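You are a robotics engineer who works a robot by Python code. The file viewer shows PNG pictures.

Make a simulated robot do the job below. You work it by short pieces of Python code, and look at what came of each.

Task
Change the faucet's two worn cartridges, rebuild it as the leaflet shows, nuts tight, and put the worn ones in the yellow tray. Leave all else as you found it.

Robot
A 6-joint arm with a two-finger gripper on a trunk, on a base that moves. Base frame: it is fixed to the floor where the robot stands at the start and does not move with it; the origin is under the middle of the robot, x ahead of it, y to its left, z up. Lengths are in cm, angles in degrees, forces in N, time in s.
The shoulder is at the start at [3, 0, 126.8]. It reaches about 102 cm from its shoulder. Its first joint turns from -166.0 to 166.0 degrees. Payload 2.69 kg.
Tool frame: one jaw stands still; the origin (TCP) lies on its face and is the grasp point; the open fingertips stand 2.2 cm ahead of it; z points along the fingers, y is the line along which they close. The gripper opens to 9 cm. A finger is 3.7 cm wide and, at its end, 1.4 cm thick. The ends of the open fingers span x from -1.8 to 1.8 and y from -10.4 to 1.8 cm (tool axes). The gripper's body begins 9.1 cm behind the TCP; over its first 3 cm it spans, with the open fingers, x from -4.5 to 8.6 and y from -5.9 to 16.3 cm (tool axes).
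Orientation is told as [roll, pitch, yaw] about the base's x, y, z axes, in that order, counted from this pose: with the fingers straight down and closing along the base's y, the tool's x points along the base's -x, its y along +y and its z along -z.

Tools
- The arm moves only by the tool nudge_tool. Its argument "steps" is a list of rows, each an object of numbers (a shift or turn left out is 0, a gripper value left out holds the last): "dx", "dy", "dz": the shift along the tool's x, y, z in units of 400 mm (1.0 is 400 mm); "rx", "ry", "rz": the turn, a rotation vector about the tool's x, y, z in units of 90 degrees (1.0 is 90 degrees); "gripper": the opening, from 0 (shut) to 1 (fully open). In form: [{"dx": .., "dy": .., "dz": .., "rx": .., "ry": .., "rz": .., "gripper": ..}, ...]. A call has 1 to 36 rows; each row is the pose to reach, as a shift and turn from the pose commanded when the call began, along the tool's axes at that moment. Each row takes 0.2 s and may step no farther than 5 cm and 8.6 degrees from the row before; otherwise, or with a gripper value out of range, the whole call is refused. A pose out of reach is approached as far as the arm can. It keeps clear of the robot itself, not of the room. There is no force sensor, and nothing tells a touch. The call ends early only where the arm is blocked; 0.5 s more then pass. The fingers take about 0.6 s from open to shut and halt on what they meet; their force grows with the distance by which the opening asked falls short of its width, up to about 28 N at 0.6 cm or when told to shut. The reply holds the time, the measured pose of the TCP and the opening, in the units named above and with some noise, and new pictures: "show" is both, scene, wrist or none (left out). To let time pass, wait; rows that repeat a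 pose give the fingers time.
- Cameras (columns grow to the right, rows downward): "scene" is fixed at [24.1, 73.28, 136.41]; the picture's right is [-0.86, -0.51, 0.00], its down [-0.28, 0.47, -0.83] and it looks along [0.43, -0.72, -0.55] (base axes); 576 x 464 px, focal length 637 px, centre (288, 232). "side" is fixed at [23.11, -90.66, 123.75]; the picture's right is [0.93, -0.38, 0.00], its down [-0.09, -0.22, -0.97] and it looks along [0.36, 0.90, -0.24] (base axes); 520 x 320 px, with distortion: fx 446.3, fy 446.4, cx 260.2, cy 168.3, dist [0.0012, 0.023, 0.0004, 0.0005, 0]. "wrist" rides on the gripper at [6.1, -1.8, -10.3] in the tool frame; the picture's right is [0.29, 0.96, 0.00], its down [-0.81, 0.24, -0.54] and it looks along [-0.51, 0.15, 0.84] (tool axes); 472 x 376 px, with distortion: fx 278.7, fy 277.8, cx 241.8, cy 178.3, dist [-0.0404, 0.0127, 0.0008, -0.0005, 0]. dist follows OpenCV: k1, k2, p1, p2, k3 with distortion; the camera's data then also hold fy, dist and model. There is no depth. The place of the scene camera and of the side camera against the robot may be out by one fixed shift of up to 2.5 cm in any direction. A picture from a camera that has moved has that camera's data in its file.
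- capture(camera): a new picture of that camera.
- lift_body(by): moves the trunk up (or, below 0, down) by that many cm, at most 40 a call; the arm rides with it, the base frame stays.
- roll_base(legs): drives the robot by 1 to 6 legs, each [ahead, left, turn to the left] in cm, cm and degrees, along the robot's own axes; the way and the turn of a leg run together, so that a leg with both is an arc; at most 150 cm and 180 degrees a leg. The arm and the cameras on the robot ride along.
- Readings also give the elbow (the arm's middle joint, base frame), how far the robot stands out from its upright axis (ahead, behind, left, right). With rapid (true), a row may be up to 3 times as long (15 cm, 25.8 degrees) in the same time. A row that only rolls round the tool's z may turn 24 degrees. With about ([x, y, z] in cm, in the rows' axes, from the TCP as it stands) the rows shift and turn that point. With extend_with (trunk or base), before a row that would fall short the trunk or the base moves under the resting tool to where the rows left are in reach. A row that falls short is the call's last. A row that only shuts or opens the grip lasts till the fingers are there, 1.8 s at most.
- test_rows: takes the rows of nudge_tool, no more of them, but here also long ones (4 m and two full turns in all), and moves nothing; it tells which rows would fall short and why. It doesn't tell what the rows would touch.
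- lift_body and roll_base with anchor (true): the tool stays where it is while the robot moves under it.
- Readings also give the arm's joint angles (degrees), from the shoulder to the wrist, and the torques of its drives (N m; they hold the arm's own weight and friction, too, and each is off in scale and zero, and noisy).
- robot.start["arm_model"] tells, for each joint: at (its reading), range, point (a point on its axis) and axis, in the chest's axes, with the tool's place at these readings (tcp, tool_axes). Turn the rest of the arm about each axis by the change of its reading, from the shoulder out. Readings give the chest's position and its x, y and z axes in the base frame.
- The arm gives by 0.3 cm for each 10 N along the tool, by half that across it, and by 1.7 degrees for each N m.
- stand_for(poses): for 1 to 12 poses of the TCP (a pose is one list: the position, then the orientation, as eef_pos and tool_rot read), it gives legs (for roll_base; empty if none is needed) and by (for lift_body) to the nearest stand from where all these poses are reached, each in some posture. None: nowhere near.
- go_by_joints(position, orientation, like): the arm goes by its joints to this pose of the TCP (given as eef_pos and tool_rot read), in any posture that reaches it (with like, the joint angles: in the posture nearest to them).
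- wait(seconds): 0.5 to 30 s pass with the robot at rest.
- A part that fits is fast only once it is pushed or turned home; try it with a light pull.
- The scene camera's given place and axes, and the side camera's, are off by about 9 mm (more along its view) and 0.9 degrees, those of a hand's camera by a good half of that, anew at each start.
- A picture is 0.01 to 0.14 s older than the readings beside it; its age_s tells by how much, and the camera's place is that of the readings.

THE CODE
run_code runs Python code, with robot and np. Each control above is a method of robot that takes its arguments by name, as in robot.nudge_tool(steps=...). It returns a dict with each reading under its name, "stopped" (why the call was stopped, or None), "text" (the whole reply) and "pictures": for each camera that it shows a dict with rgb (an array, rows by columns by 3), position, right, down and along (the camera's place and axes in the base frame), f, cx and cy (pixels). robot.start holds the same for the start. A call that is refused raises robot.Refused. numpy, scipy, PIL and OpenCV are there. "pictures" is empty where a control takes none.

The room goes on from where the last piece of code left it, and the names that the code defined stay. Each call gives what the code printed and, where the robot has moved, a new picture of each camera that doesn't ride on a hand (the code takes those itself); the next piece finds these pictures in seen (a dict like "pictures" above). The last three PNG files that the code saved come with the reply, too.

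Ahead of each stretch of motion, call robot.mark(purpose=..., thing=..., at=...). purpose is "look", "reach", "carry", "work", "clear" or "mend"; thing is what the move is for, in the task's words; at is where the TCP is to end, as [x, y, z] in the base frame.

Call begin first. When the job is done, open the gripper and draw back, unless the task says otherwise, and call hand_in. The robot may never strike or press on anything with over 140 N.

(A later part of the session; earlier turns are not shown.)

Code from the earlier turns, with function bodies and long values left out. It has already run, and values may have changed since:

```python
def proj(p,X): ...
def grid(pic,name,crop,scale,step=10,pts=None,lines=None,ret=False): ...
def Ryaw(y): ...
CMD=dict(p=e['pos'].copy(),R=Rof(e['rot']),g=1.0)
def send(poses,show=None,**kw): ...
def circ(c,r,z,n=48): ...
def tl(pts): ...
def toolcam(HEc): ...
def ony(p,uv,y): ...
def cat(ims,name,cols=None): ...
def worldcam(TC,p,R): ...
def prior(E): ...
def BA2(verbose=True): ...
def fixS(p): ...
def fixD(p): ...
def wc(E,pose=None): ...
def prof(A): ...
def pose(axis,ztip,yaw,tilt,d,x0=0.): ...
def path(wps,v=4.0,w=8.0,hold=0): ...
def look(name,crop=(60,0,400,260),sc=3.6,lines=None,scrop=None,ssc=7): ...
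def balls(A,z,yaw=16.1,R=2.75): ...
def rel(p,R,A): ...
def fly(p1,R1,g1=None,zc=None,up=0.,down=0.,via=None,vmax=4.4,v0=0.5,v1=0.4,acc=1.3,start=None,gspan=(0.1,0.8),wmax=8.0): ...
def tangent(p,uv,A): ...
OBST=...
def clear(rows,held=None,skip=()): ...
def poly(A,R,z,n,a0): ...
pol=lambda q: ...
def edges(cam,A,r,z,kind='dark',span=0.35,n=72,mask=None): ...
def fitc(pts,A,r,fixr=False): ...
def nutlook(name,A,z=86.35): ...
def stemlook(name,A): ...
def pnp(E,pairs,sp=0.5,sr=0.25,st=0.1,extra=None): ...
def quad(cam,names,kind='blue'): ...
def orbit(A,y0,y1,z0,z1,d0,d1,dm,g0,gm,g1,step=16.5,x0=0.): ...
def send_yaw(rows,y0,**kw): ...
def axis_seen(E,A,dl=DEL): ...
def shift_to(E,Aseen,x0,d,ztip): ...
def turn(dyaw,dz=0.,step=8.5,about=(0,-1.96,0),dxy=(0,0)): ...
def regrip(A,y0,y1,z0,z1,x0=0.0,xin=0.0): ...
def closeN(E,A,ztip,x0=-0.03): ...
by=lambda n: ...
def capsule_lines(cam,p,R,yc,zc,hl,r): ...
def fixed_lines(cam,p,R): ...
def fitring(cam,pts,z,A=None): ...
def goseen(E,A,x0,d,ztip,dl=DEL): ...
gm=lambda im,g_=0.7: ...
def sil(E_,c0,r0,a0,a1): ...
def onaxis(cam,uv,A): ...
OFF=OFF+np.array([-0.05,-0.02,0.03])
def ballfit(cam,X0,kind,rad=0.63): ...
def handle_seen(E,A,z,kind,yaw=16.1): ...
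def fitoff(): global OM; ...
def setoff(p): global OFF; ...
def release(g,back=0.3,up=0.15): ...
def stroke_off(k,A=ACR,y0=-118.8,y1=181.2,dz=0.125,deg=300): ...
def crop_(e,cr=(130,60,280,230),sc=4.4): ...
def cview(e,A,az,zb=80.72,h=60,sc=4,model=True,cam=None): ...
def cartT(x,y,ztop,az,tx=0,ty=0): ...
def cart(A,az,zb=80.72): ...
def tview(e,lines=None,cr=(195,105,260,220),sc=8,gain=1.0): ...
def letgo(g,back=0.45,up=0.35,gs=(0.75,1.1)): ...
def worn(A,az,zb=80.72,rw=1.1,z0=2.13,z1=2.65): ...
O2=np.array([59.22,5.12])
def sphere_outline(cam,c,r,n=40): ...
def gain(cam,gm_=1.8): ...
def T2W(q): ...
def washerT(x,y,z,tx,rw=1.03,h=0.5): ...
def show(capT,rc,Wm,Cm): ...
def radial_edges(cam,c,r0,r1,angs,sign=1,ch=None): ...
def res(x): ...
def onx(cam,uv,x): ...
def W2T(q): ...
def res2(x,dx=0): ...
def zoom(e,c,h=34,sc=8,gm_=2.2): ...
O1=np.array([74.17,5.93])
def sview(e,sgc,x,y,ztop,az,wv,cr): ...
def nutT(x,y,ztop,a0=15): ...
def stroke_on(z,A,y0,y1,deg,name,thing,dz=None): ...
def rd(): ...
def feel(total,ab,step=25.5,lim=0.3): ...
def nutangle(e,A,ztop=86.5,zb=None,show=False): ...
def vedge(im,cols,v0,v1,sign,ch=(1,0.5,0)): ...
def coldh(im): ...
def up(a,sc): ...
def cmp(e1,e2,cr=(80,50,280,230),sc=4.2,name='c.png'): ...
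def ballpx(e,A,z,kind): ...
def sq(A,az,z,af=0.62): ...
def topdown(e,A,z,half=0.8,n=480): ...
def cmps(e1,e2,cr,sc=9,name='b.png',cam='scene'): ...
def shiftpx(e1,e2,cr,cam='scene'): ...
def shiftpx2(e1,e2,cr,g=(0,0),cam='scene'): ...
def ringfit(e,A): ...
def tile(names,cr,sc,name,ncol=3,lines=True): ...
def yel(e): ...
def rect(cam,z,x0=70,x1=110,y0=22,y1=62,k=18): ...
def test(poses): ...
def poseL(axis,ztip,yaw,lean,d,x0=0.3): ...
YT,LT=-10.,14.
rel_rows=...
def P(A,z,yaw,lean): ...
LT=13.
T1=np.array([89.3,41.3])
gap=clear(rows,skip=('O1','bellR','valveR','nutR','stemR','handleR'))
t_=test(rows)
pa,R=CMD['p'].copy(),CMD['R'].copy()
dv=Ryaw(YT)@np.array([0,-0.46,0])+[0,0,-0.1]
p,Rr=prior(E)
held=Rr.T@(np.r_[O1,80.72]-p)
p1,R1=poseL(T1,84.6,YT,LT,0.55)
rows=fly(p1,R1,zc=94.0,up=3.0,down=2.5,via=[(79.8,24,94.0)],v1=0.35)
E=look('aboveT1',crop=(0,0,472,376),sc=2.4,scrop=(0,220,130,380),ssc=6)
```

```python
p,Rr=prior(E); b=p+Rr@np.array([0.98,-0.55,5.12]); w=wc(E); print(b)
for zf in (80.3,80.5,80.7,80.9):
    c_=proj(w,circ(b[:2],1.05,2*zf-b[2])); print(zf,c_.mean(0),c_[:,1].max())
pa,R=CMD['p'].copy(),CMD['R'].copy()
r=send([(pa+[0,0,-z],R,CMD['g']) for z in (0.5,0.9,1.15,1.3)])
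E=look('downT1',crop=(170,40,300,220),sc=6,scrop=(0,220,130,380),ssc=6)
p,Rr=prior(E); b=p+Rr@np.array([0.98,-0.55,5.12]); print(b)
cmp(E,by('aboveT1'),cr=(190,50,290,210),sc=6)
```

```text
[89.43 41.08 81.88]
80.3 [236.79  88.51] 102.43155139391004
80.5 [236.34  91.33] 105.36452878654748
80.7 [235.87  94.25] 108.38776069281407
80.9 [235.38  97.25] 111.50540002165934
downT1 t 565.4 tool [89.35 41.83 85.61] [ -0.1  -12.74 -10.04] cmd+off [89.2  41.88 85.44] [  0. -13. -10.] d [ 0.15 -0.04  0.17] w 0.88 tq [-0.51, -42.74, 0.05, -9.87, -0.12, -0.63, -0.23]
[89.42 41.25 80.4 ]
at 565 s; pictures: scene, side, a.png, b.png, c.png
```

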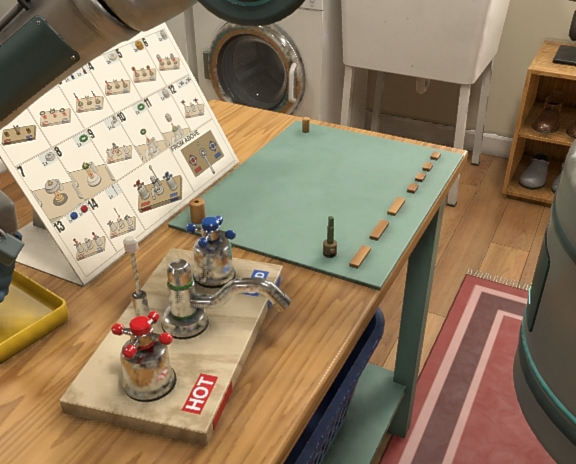

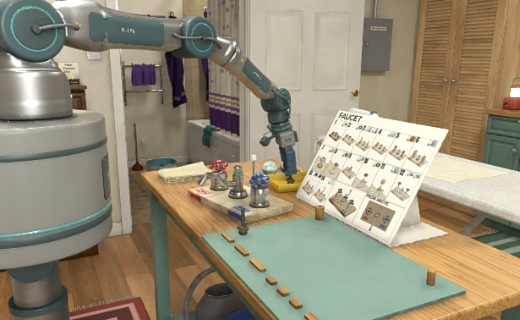

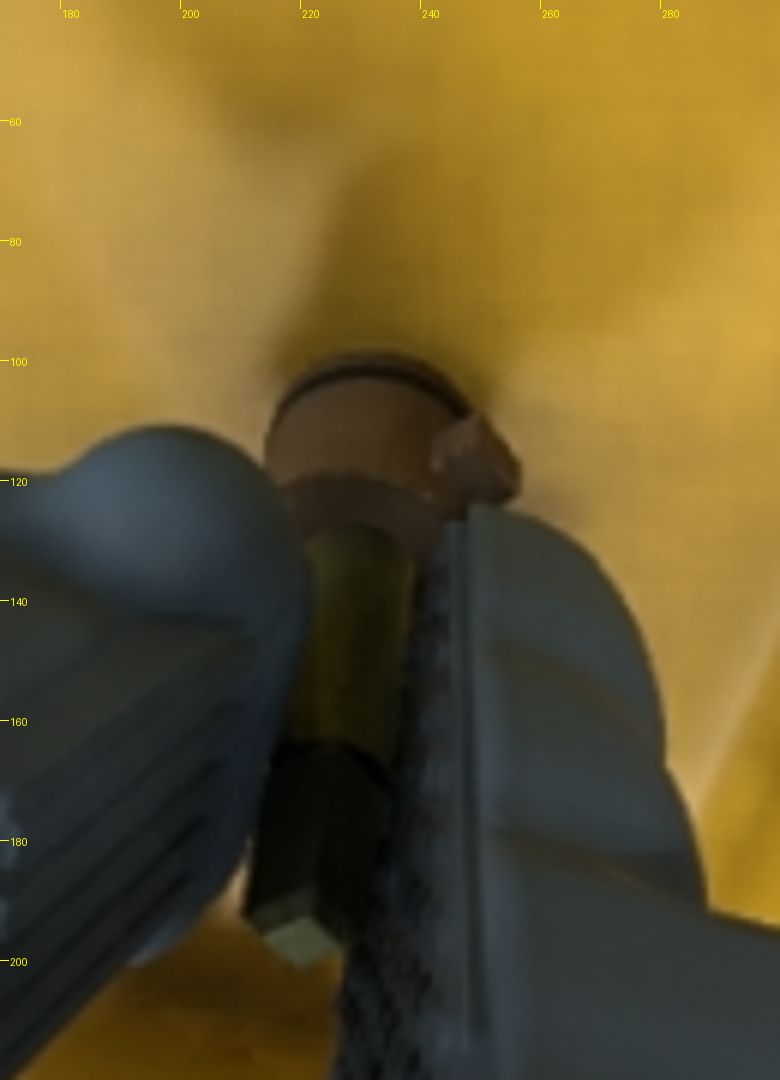

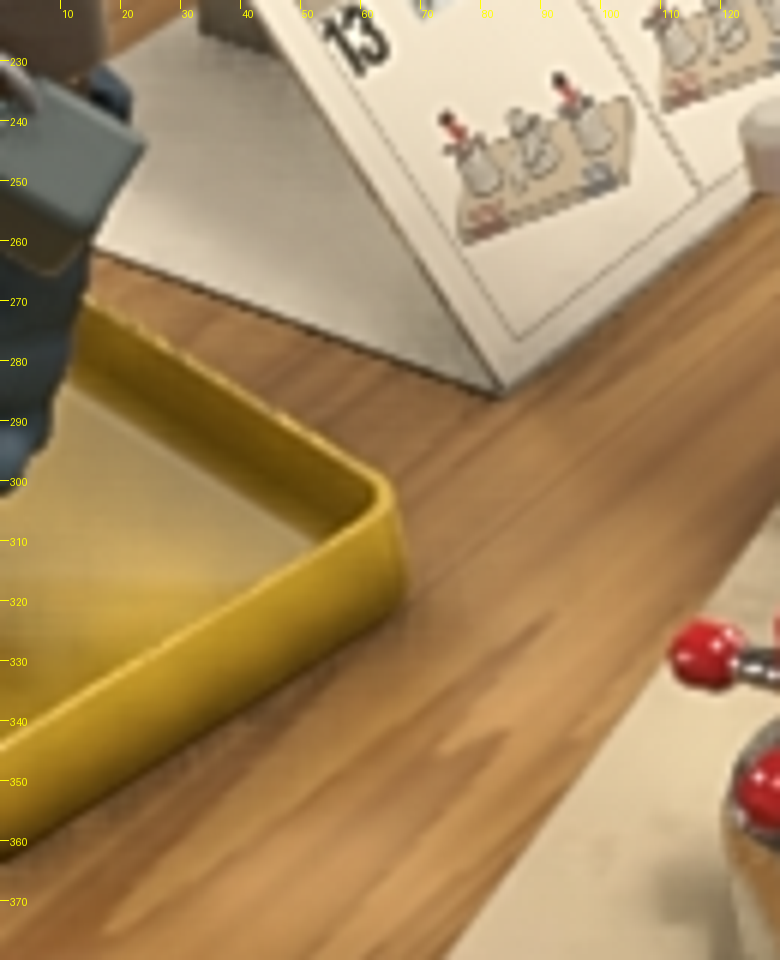

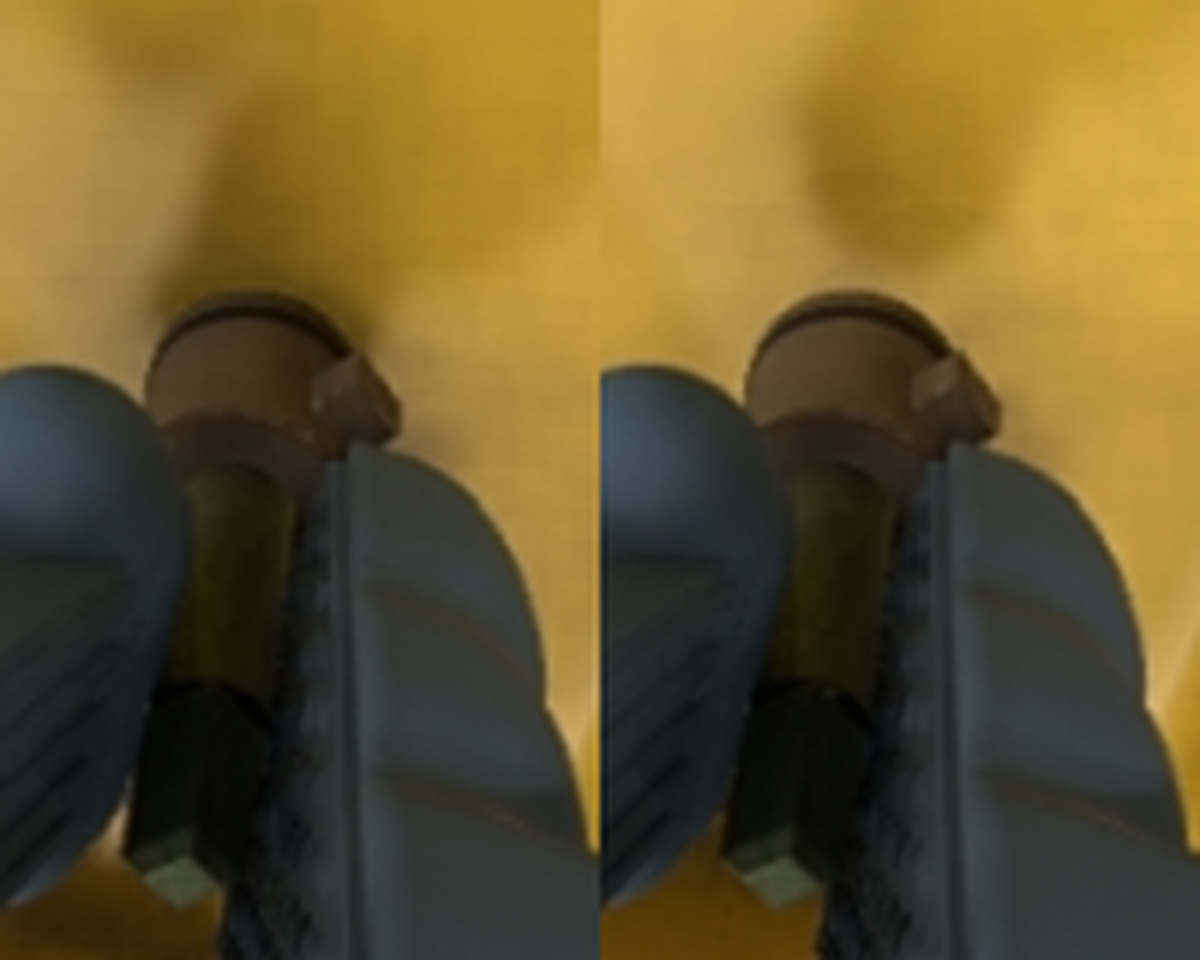

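```python
pa,R=CMD['p'].copy(),CMD['R'].copy()
r=send([(pa+[0,0,-z],R,CMD['g']) for z in (0.25,0.45)])
E=look('downT1b',crop=(170,40,300,220),sc=6,scrop=(0,220,130,380),ssc=6)
p,Rr=prior(E); b=p+Rr@np.array([0.98,-0.55,5.12]); print(b)
print('finger px scene',shiftpx2(by('downT1'),by('aboveT1'),(2,222,24,250),(3,10)),shiftpx2(E,by('downT1'),(4,232,27,262),(1,3)))
cmp(E,by('downT1'),cr=(190,50,290,210),sc=6)
```

```text
downT1b t 566.1 tool [89.31 41.78 85.55] [  0.05 -13.04 -10.03] cmd+off [89.2  41.88 84.99] [  0. -13. -10.] d [ 0.11 -0.1   0.56] w 0.88 tq [-0.22, -37.46, -0.59, -8.0, -0.06, -0.26, -0.19]
[89.41 41.21 80.34]
finger px scene [ 1.71 11.25  0.96] [0.23 0.72 0.99]
at 566 s; pictures: scene, side, a.png, b.png, c.png
```

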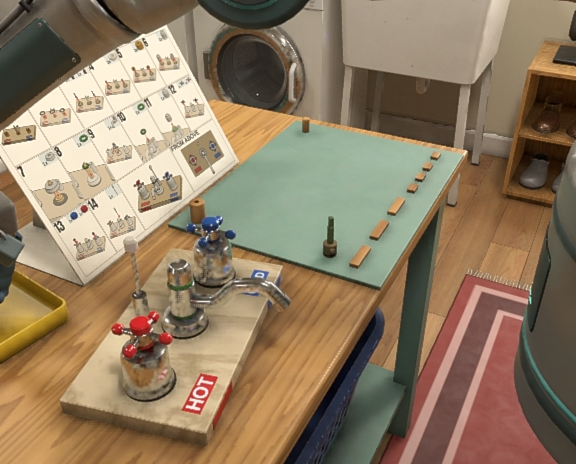

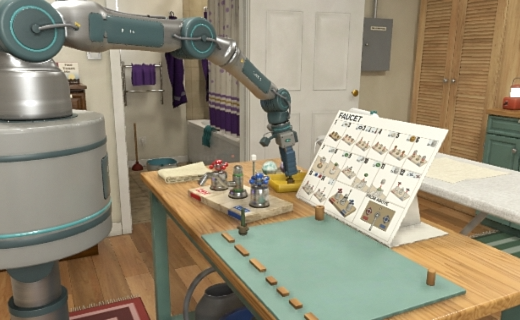

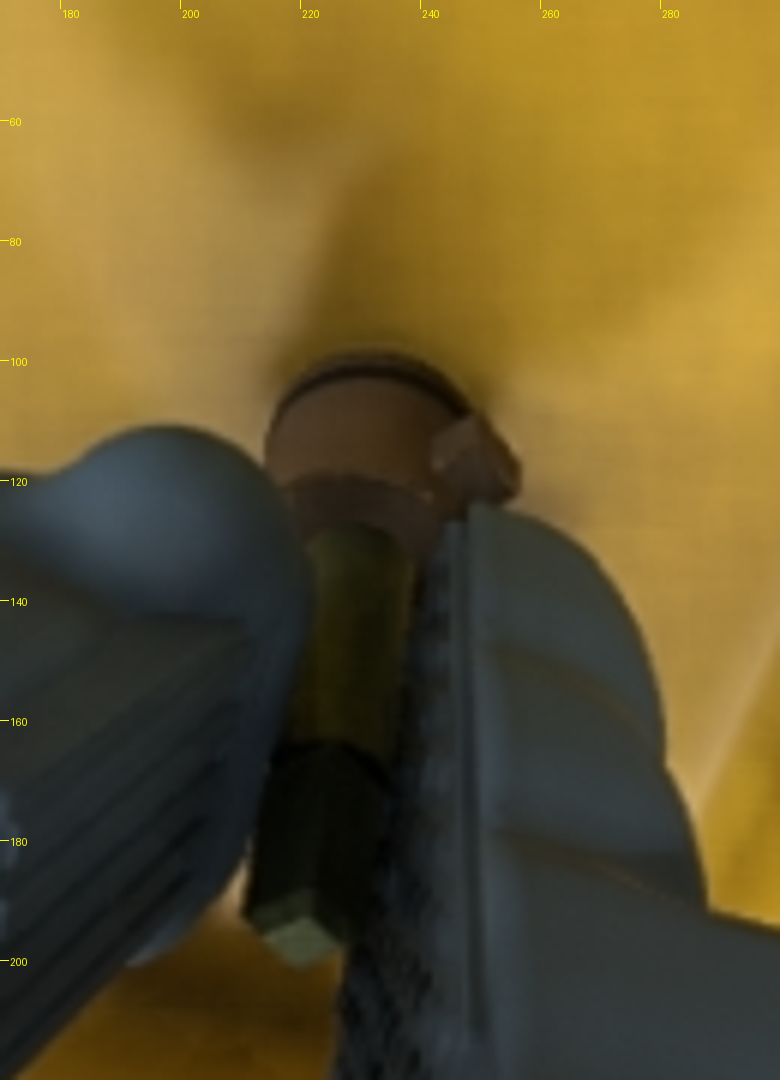

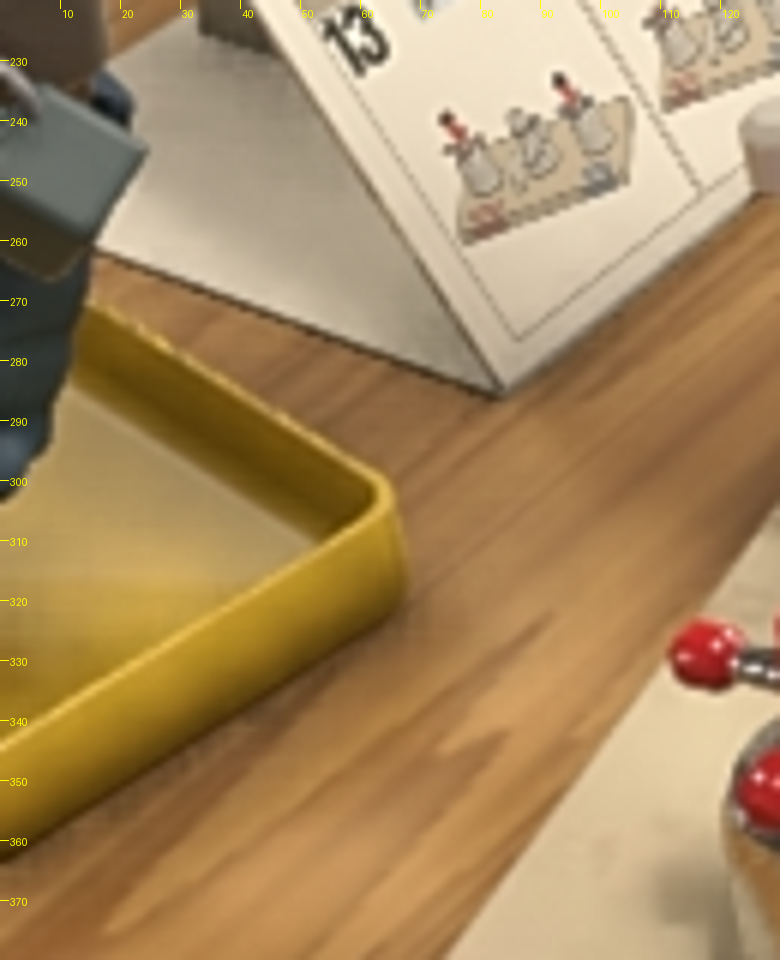

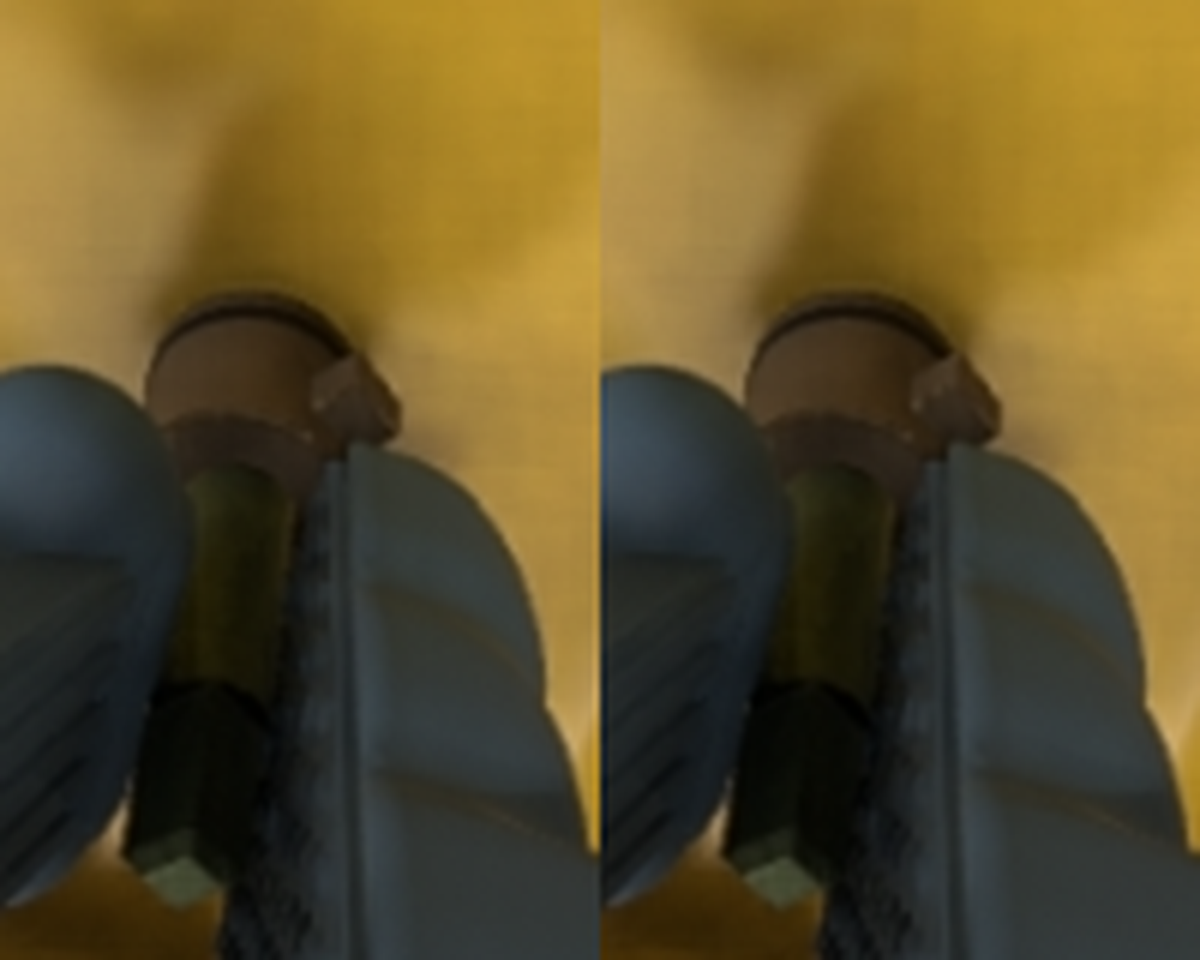

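```python
OBST.pop('O1'); OBST['T1']=(89.4,41.2,0.6,86.8)
lg=letgo(2.6,back=0.8,up=0.5)
setoff(O2)
YT2=-20.
p1,R1=poseL(O2,83.9,YT2,0,1.25,0.0)
rows=fly(p1,R1,g1=2.6,zc=96.5,up=4.6,down=4.2,start=lg[-1],v0=0.7,via=[(77.5,23,96.5)])
print(np.array([np.r_[r_[0]+OFF,r_[2]*9] for r_ in rows]))
gap=clear(rows,skip=('O2','T1')); t_=test(rows); print(t_)
if gap>1.5 and t_.startswith('every'):
    robot.mark(purpose='clear',thing='worn cartridge',at=[float(x) for x in rows[3][0]+OFF])
    send(lg+rows[:4])
    robot.mark(purpose='reach',thing='second worn cartridge',at=[float(x) for x in p1])
    r=send(rows[4:])
    E=look('preO2',crop=(170,60,300,220),sc=6.5,lines=cart(O2,-45),scrop=(290,180,370,270),ssc=10)
    print(rel(*prior(E),O2),E['q'])
    grid(fixD(E['side']),'c.png',(250,140,330,210),13,10)
```

```text
[[89.44 42.47 86.65  2.6 ]
 [89.44 42.47 87.78  2.6 ]
 [89.44 42.47 89.21  2.6 ]
 [89.39 42.39 91.48  2.6 ]
 [88.18 40.41 94.72  2.6 ]
 [86.12 37.06 96.11  2.6 ]
 [83.94 33.5  96.49  2.6 ]
 [81.68 29.95 96.5   2.6 ]
 [79.26 26.52 96.5   2.6 ]
 [76.67 23.22 96.5   2.6 ]
 [73.92 20.05 96.5   2.6 ]
 [71.02 17.01 96.5   2.6 ]
 [67.99 14.1  96.49  2.6 ]
 [64.94 11.24 96.19  2.6 ]
 [62.    8.49 95.05  2.6 ]
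 [59.96  6.59 92.41  2.6 ]
 [59.65  6.29 89.83  2.6 ]
 [59.65  6.29 88.45  2.6 ]
 [59.65  6.29 87.37  2.6 ]
 [59.65  6.29 86.59  2.6 ]
 [59.65  6.29 86.1   2.6 ]]
rows 21 gaps {'handleC': 2.9}
every row is in reach
preO2 t 572.5 tool [59.47  6.46 86.03] [ -0.05  -0.16 -19.99] cmd+off [59.65  6.29 86.1 ] [  0.   0. -20.] d [-0.17  0.17 -0.07] w 2.56 tq [-0.63, -30.22, 0.06, -3.07, -0.03, -0.28, -0.3]
{'x0': np.float64(-0.21), 'd': np.float64(1.34), 'ztip': np.float64(83.83), 'rpy': array([ -0.05,  -0.16, -19.99])} [9.9, 55.9, 0.0, 117.4, -0.9, 6.4, 11.0]
at 572 s; pictures: scene, side, a.png, b.png, c.png
```

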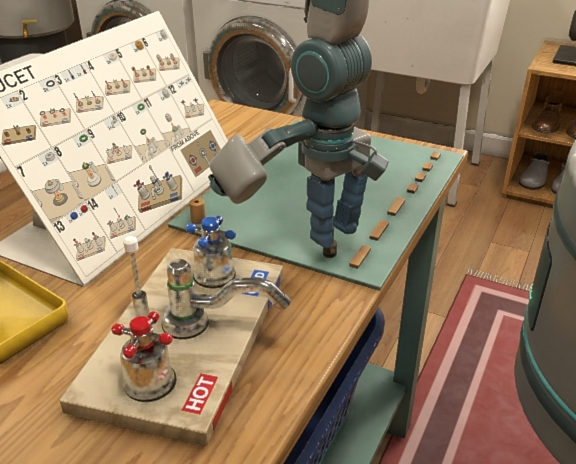

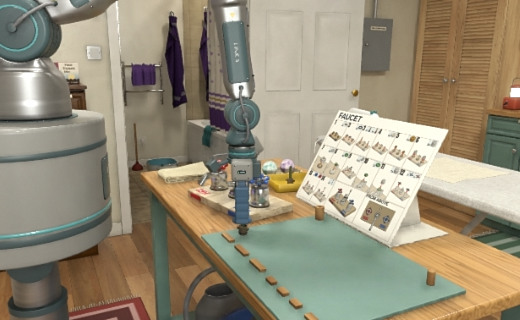

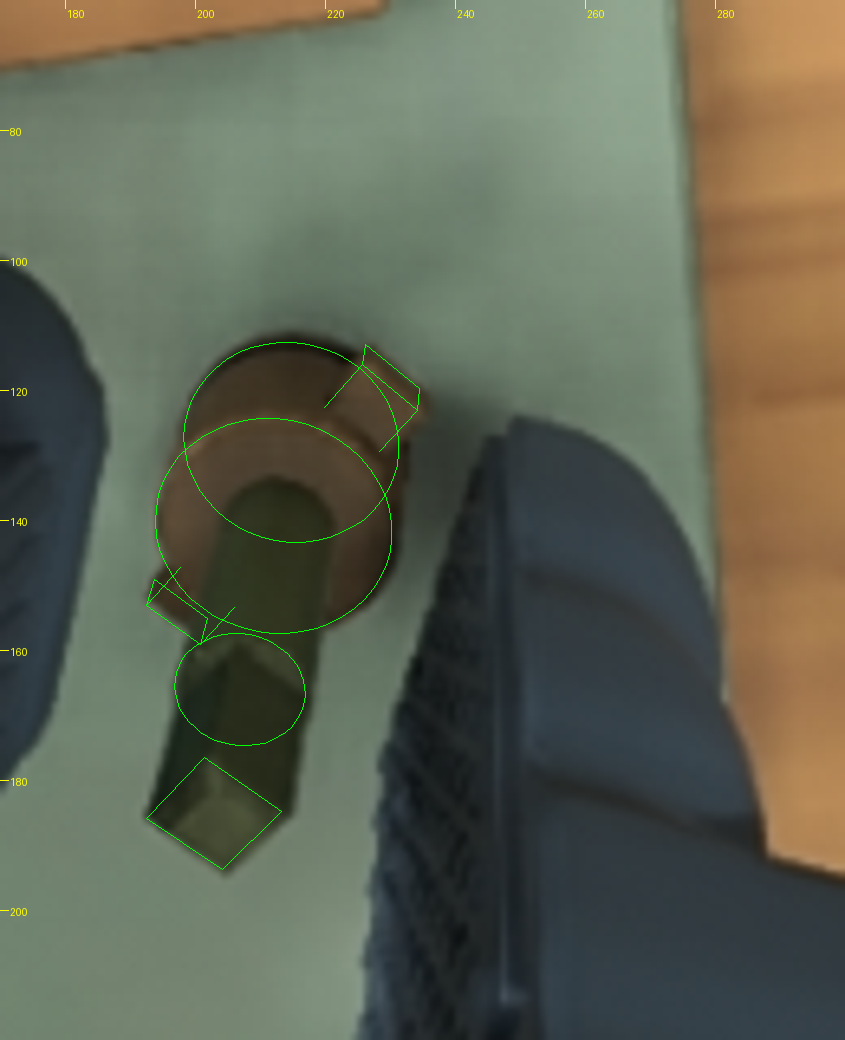

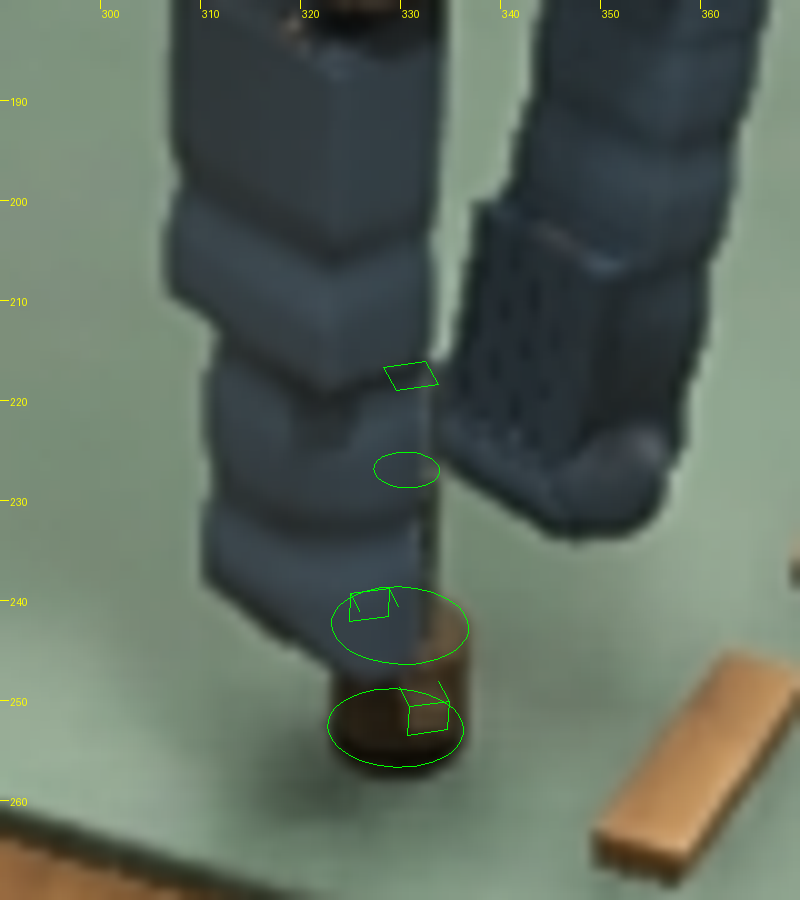

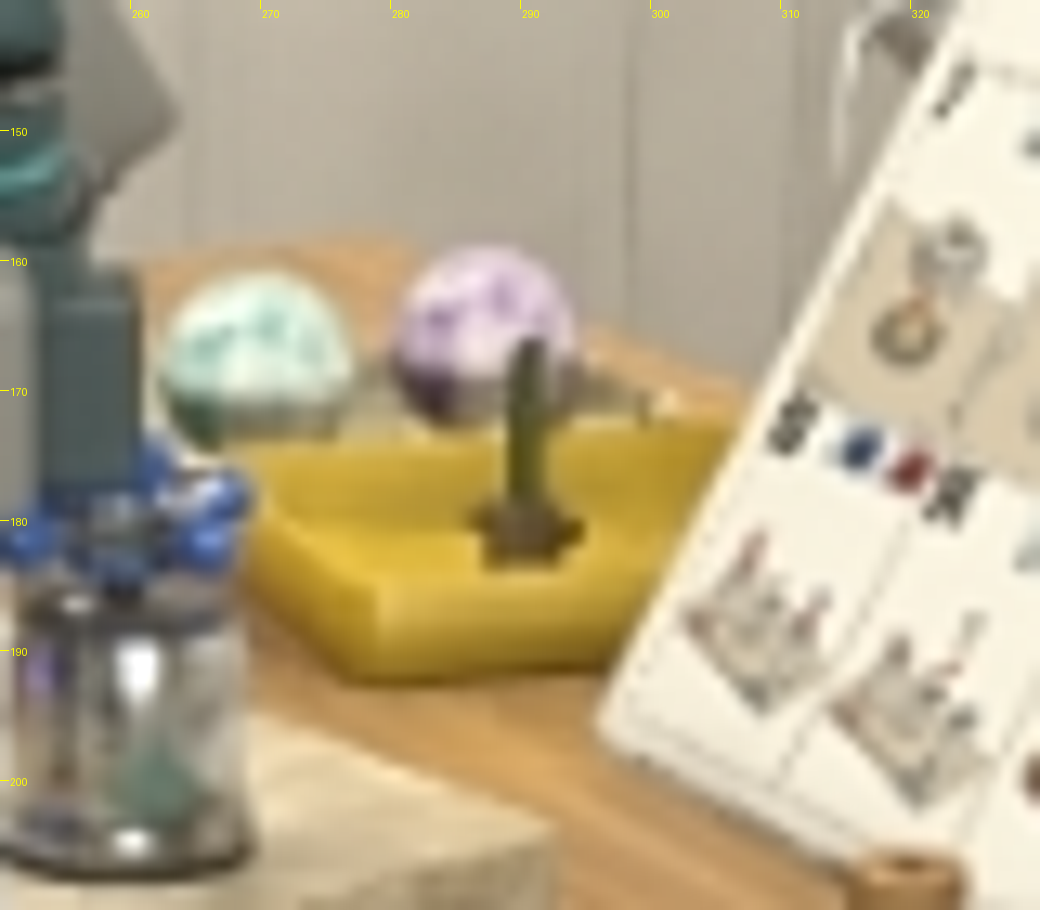

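```python
pa,R=CMD['p'].copy(),CMD['R'].copy()
dv=Ryaw(YT2)@np.array([-0.12,-0.8,0])
r=send([(pa+dv*0.55,R,2.0/9),(pa+dv,R,1.5/9),(pa+dv,R,1.05/9),(pa+dv,R,0.4/9),(pa+dv,R,0.4/9)])
E=look('gripO2',crop=(170,60,300,220),sc=6.5,lines=cart(O2,-45),scrop=(290,180,370,270),ssc=10)
print(rel(*prior(E),O2))
p,Rr=prior(E); held=Rr.T@(np.r_[O2,80.72]-p); print('bottom in tool',held)
T2=np.array([85.0,38.5]); setoff(T2)
OFF=OFF+np.array([0.1,-0.08,0.2])
p1,R1=poseL(T2,80.33+held[2]-2.2+0.55,YT2,0,0.55,0.0)
rows=fly(p1,R1,zc=98.0,up=3.0,down=4.2,via=[(77.0,20.5,98.0)],v1=0.3)
print(np.array([r_[0]+OFF for r_ in rows]))
print(clear(rows,held=(tuple(held),1.6),skip=('O2',)),test(rows+[(rows[-1][0]-[0,0,1],R1,0)]))
```

```text
gripO2 t 574.5 tool [59.51  5.64 85.92] [ -0.11   0.03 -20.13] cmd+off [59.49  5.5  86.1 ] [  0.   0. -20.] d [ 0.02  0.13 -0.18] w 0.83 tq [-1.19, -29.76, -0.38, -3.02, -0.08, -0.42, -0.16]
{'x0': np.float64(0.09), 'd': np.float64(0.58), 'ztip': np.float64(83.72), 'rpy': array([ -0.11,   0.03, -20.13])}
bottom in tool [ 0.09 -0.57  5.2 ]
[[59.5   5.59 86.7 ]
 [59.5   5.59 87.7 ]
 [59.5   5.59 89.02]
 [59.9   5.93 92.42]
 [61.8   7.55 95.86]
 [64.81 10.11 97.56]
 [68.09 12.91 98.  ]
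 [71.29 15.83 98.  ]
 [74.26 19.01 98.  ]
 [76.92 22.43 98.  ]
 [79.25 26.09 98.  ]
 [81.19 29.97 98.  ]
 [82.93 33.9  97.49]
 [84.45 37.34 95.44]
 [85.13 38.89 91.95]
 [85.19 39.02 89.57]
 [85.19 39.02 88.22]
 [85.19 39.02 87.19]
 [85.19 39.02 86.48]
 [85.19 39.02 86.08]]
rows 20 gaps {'stemC': 2.8, 'handleC': 1.6, 'T1': 1.8}
1.5991294601145114 every row is in reach
at 575 s; pictures: scene, side, a.png, b.png
```

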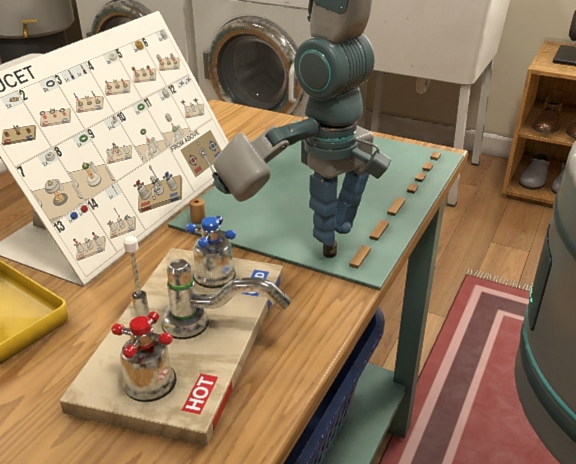

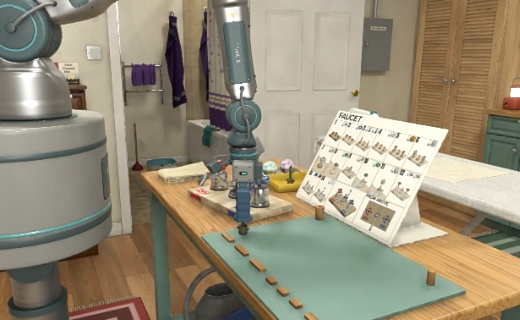

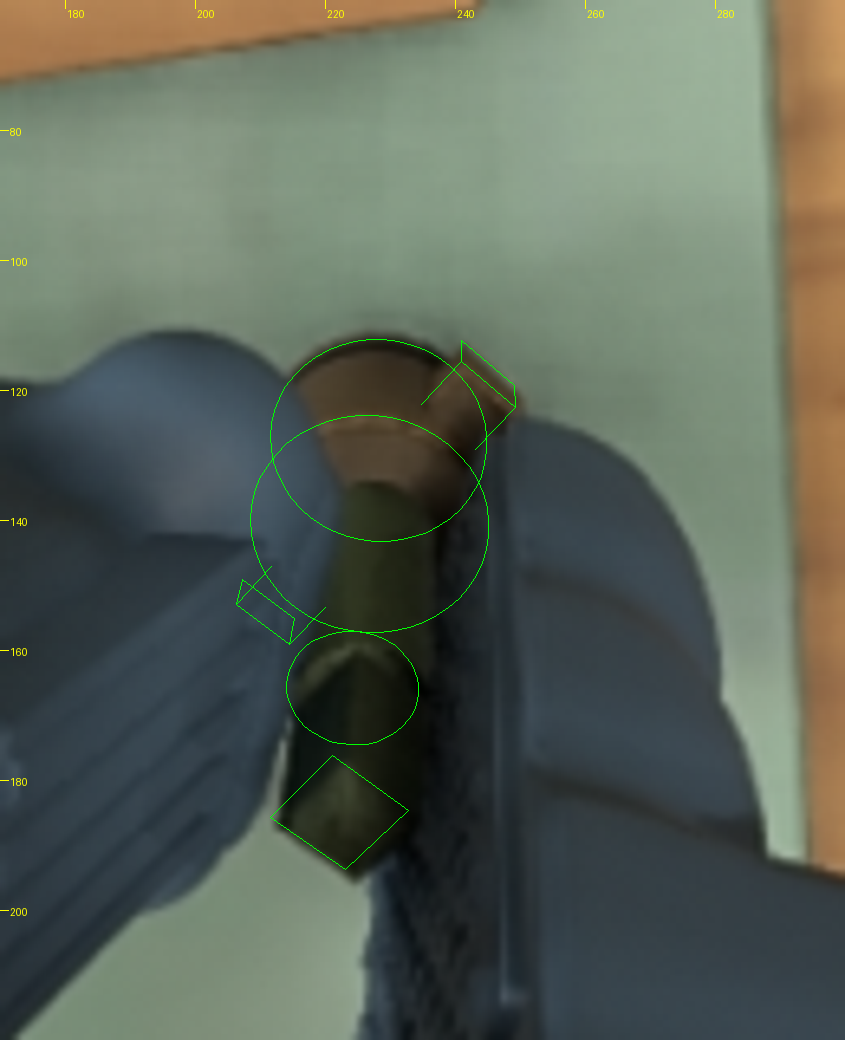

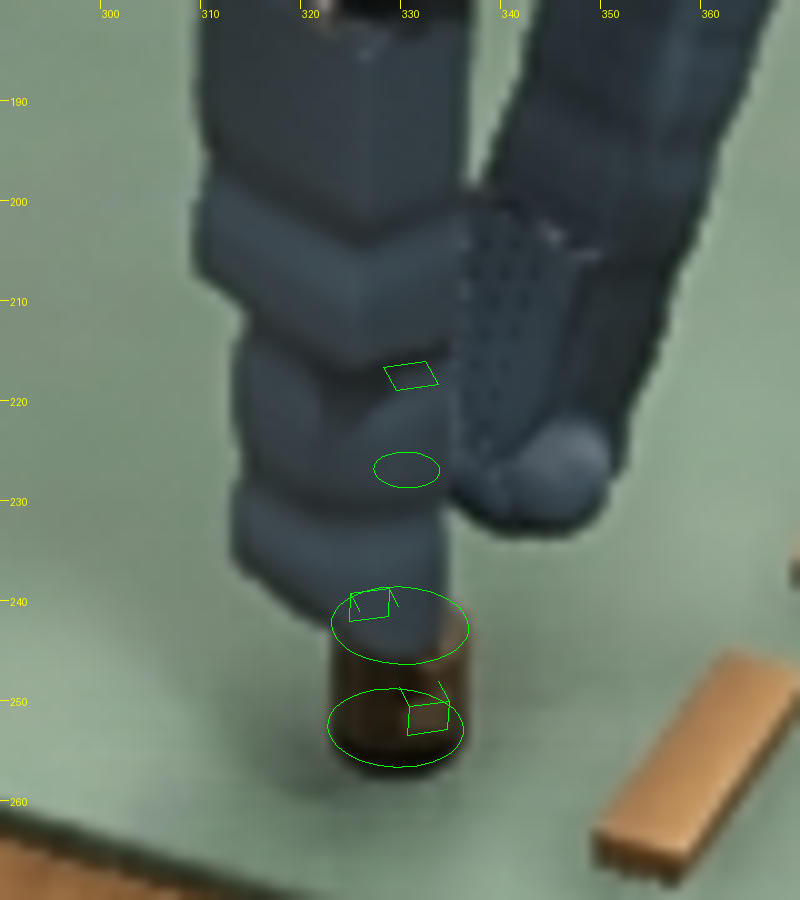

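```python
rows=fly(p1,R1,zc=98.0,up=3.0,down=4.2,via=[(78.5,17.5,98.0)],v1=0.3)
gap=clear(rows,held=(tuple(held),1.6),skip=('O2',)); t_=test(rows); print(t_)
if gap>1.5 and t_.startswith('every'):
    robot.mark(purpose='carry',thing='second worn cartridge',at=[float(x) for x in p1-[0,0,0.55]])
    r=send(rows)
    E=look('aboveT2',crop=(0,0,472,376),sc=2.4,scrop=(0,240,130,380),ssc=7)
    grid(fixD(E['side']),'c.png',(250,140,330,210),13,10)
    p,Rr=prior(E); print(p+Rr@held,E['q'])
```

```text
rows 20 gaps {'handleC': 1.6, 'T1': 1.8}
every row is in reach
aboveT2 t 579.6 tool [85.19 39.   85.95] [ -0.08   0.01 -19.96] cmd+off [85.19 39.02 86.08] [  0.   0. -20.] d [ 0.   -0.01 -0.13] w 0.83 tq [-1.03, -42.23, -0.67, -9.97, 0.02, -0.32, -0.25]
[84.91 38.49 80.75] [-19.7, 82.0, 0.0, 44.0, 0.0, 53.8, 39.7]
at 580 s; pictures: scene, side, a.png, b.png, c.png
```

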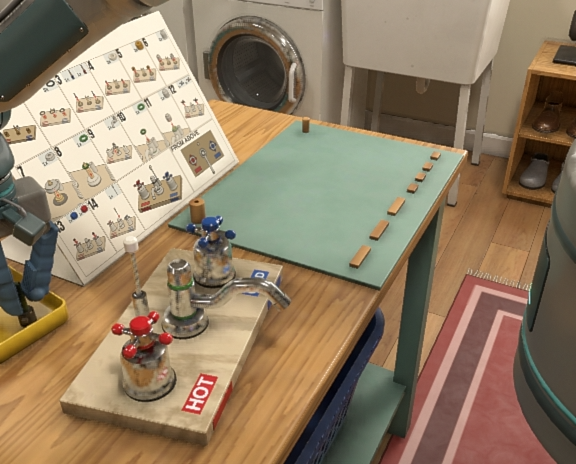

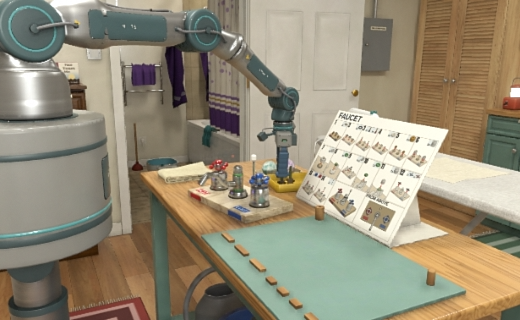

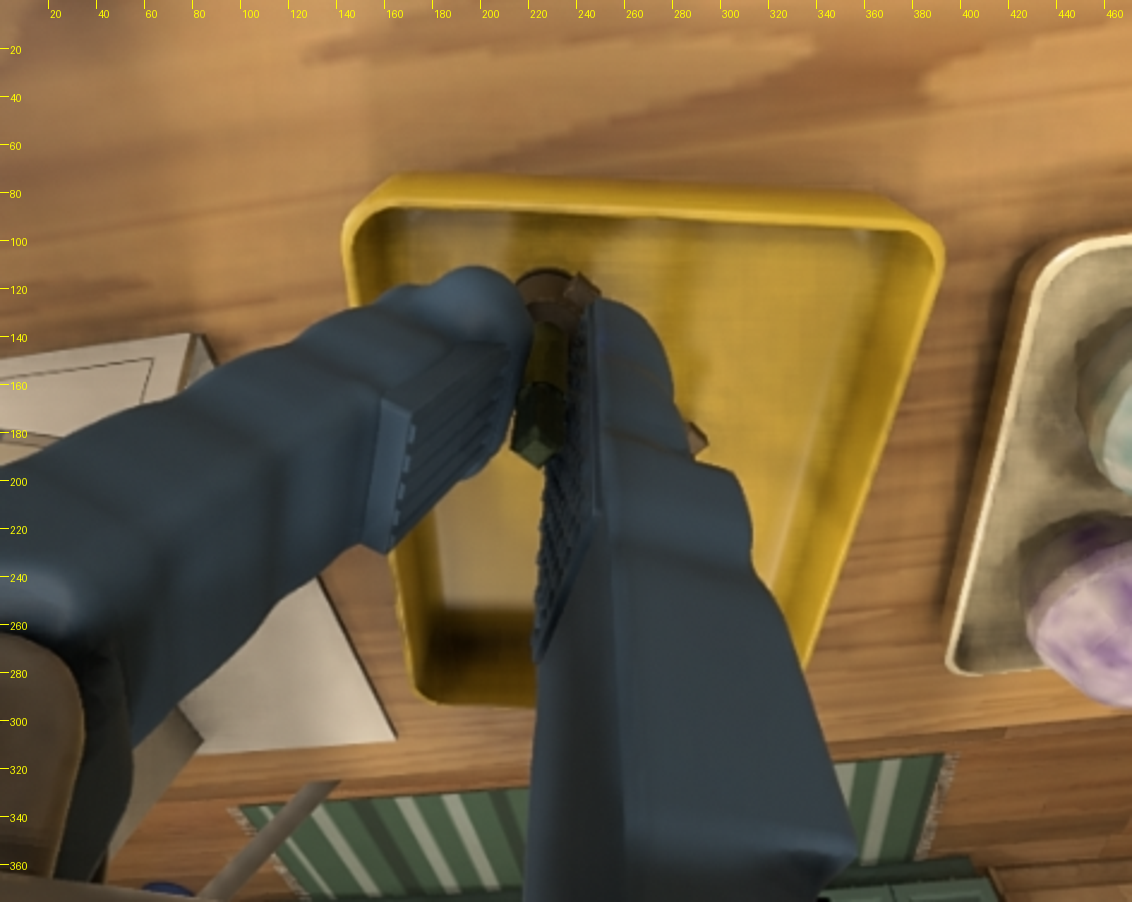

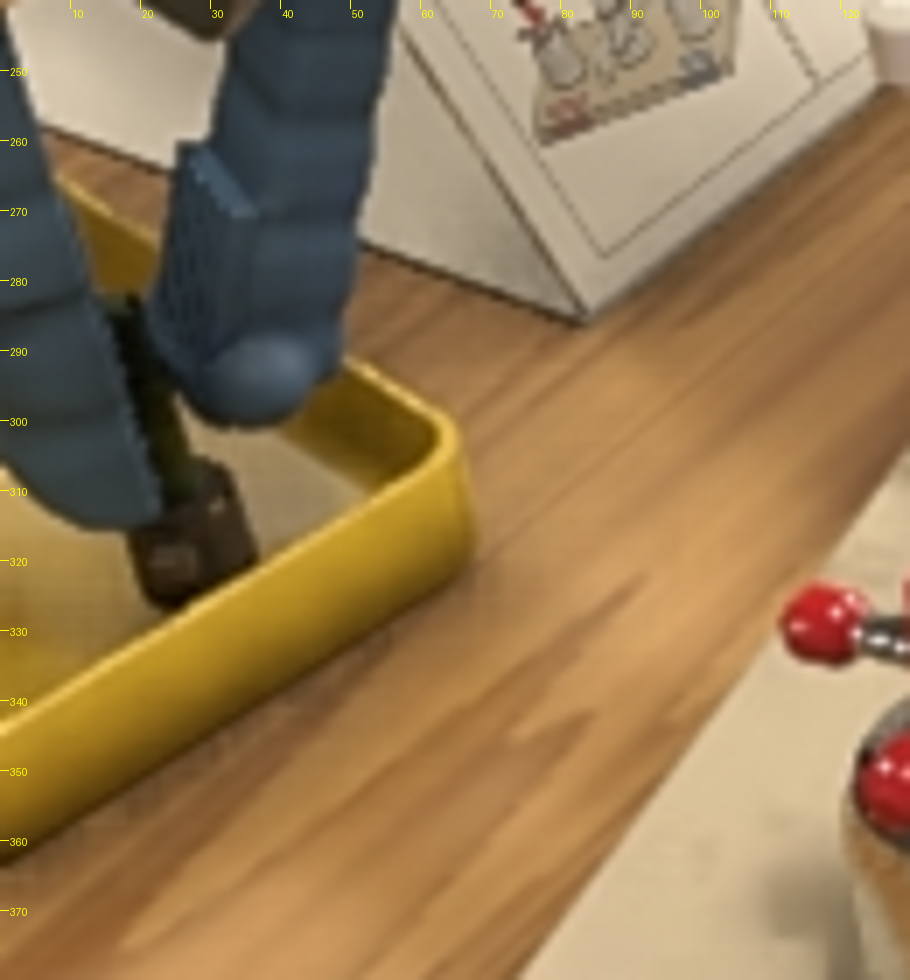

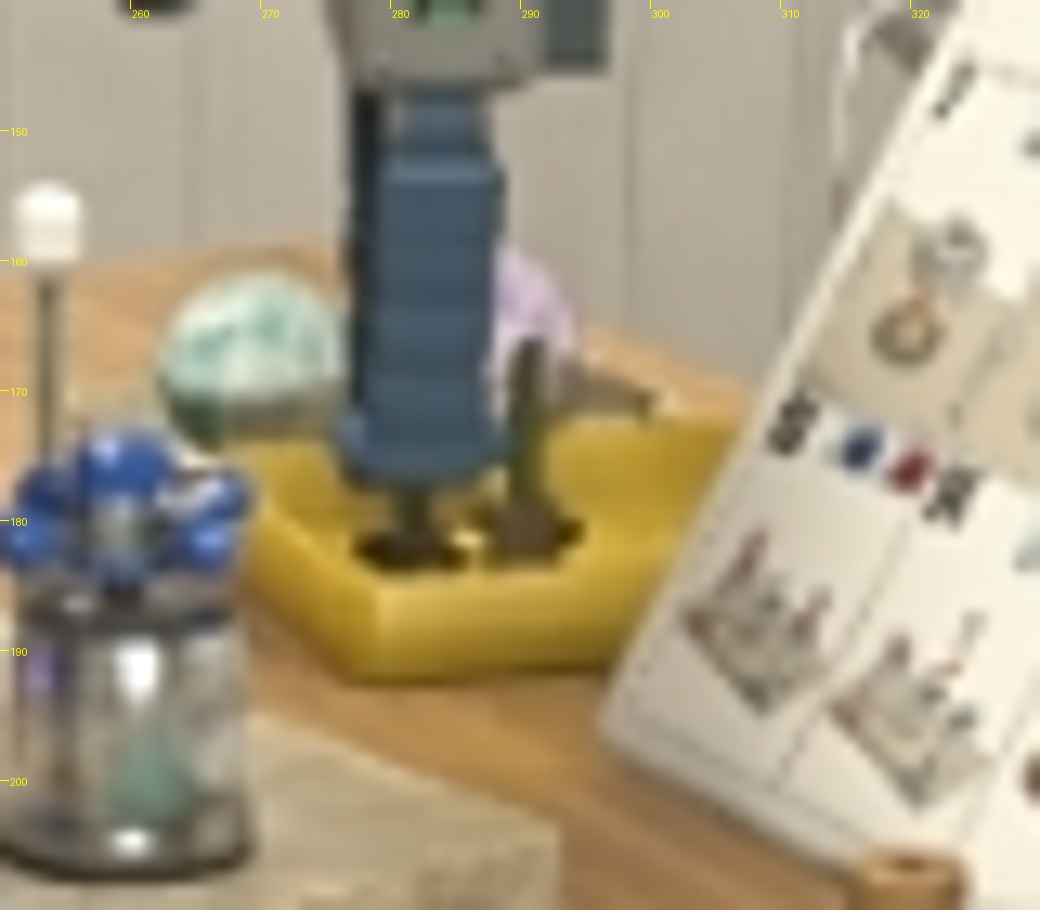

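```python
pa,R=CMD['p'].copy(),CMD['R'].copy()
r=send([(pa+[0,0,-z],R,CMD['g']) for z in (0.3,0.52,0.68)])
E=look('downT2',crop=(130,60,330,220),sc=5,scrop=(0,260,90,360),ssc=9)
p,Rr=prior(E); print(p+Rr@held)
print('px',shiftpx2(E,by('aboveT2'),(22,255,55,302),(1,3)))
```

```text
downT2 t 580.3 tool [85.07 38.99 85.58] [  0.03  -0.08 -20.14] cmd+off [85.19 39.02 85.4 ] [  0.   0. -20.] d [-0.12 -0.02  0.18] w 0.83 tq [-0.92, -38.34, -0.41, -8.71, -0.02, -0.36, -0.14]
[84.8  38.49 80.38]
px [1.11 2.06 0.95]
at 580 s; pictures: scene, side, a.png, b.png
```

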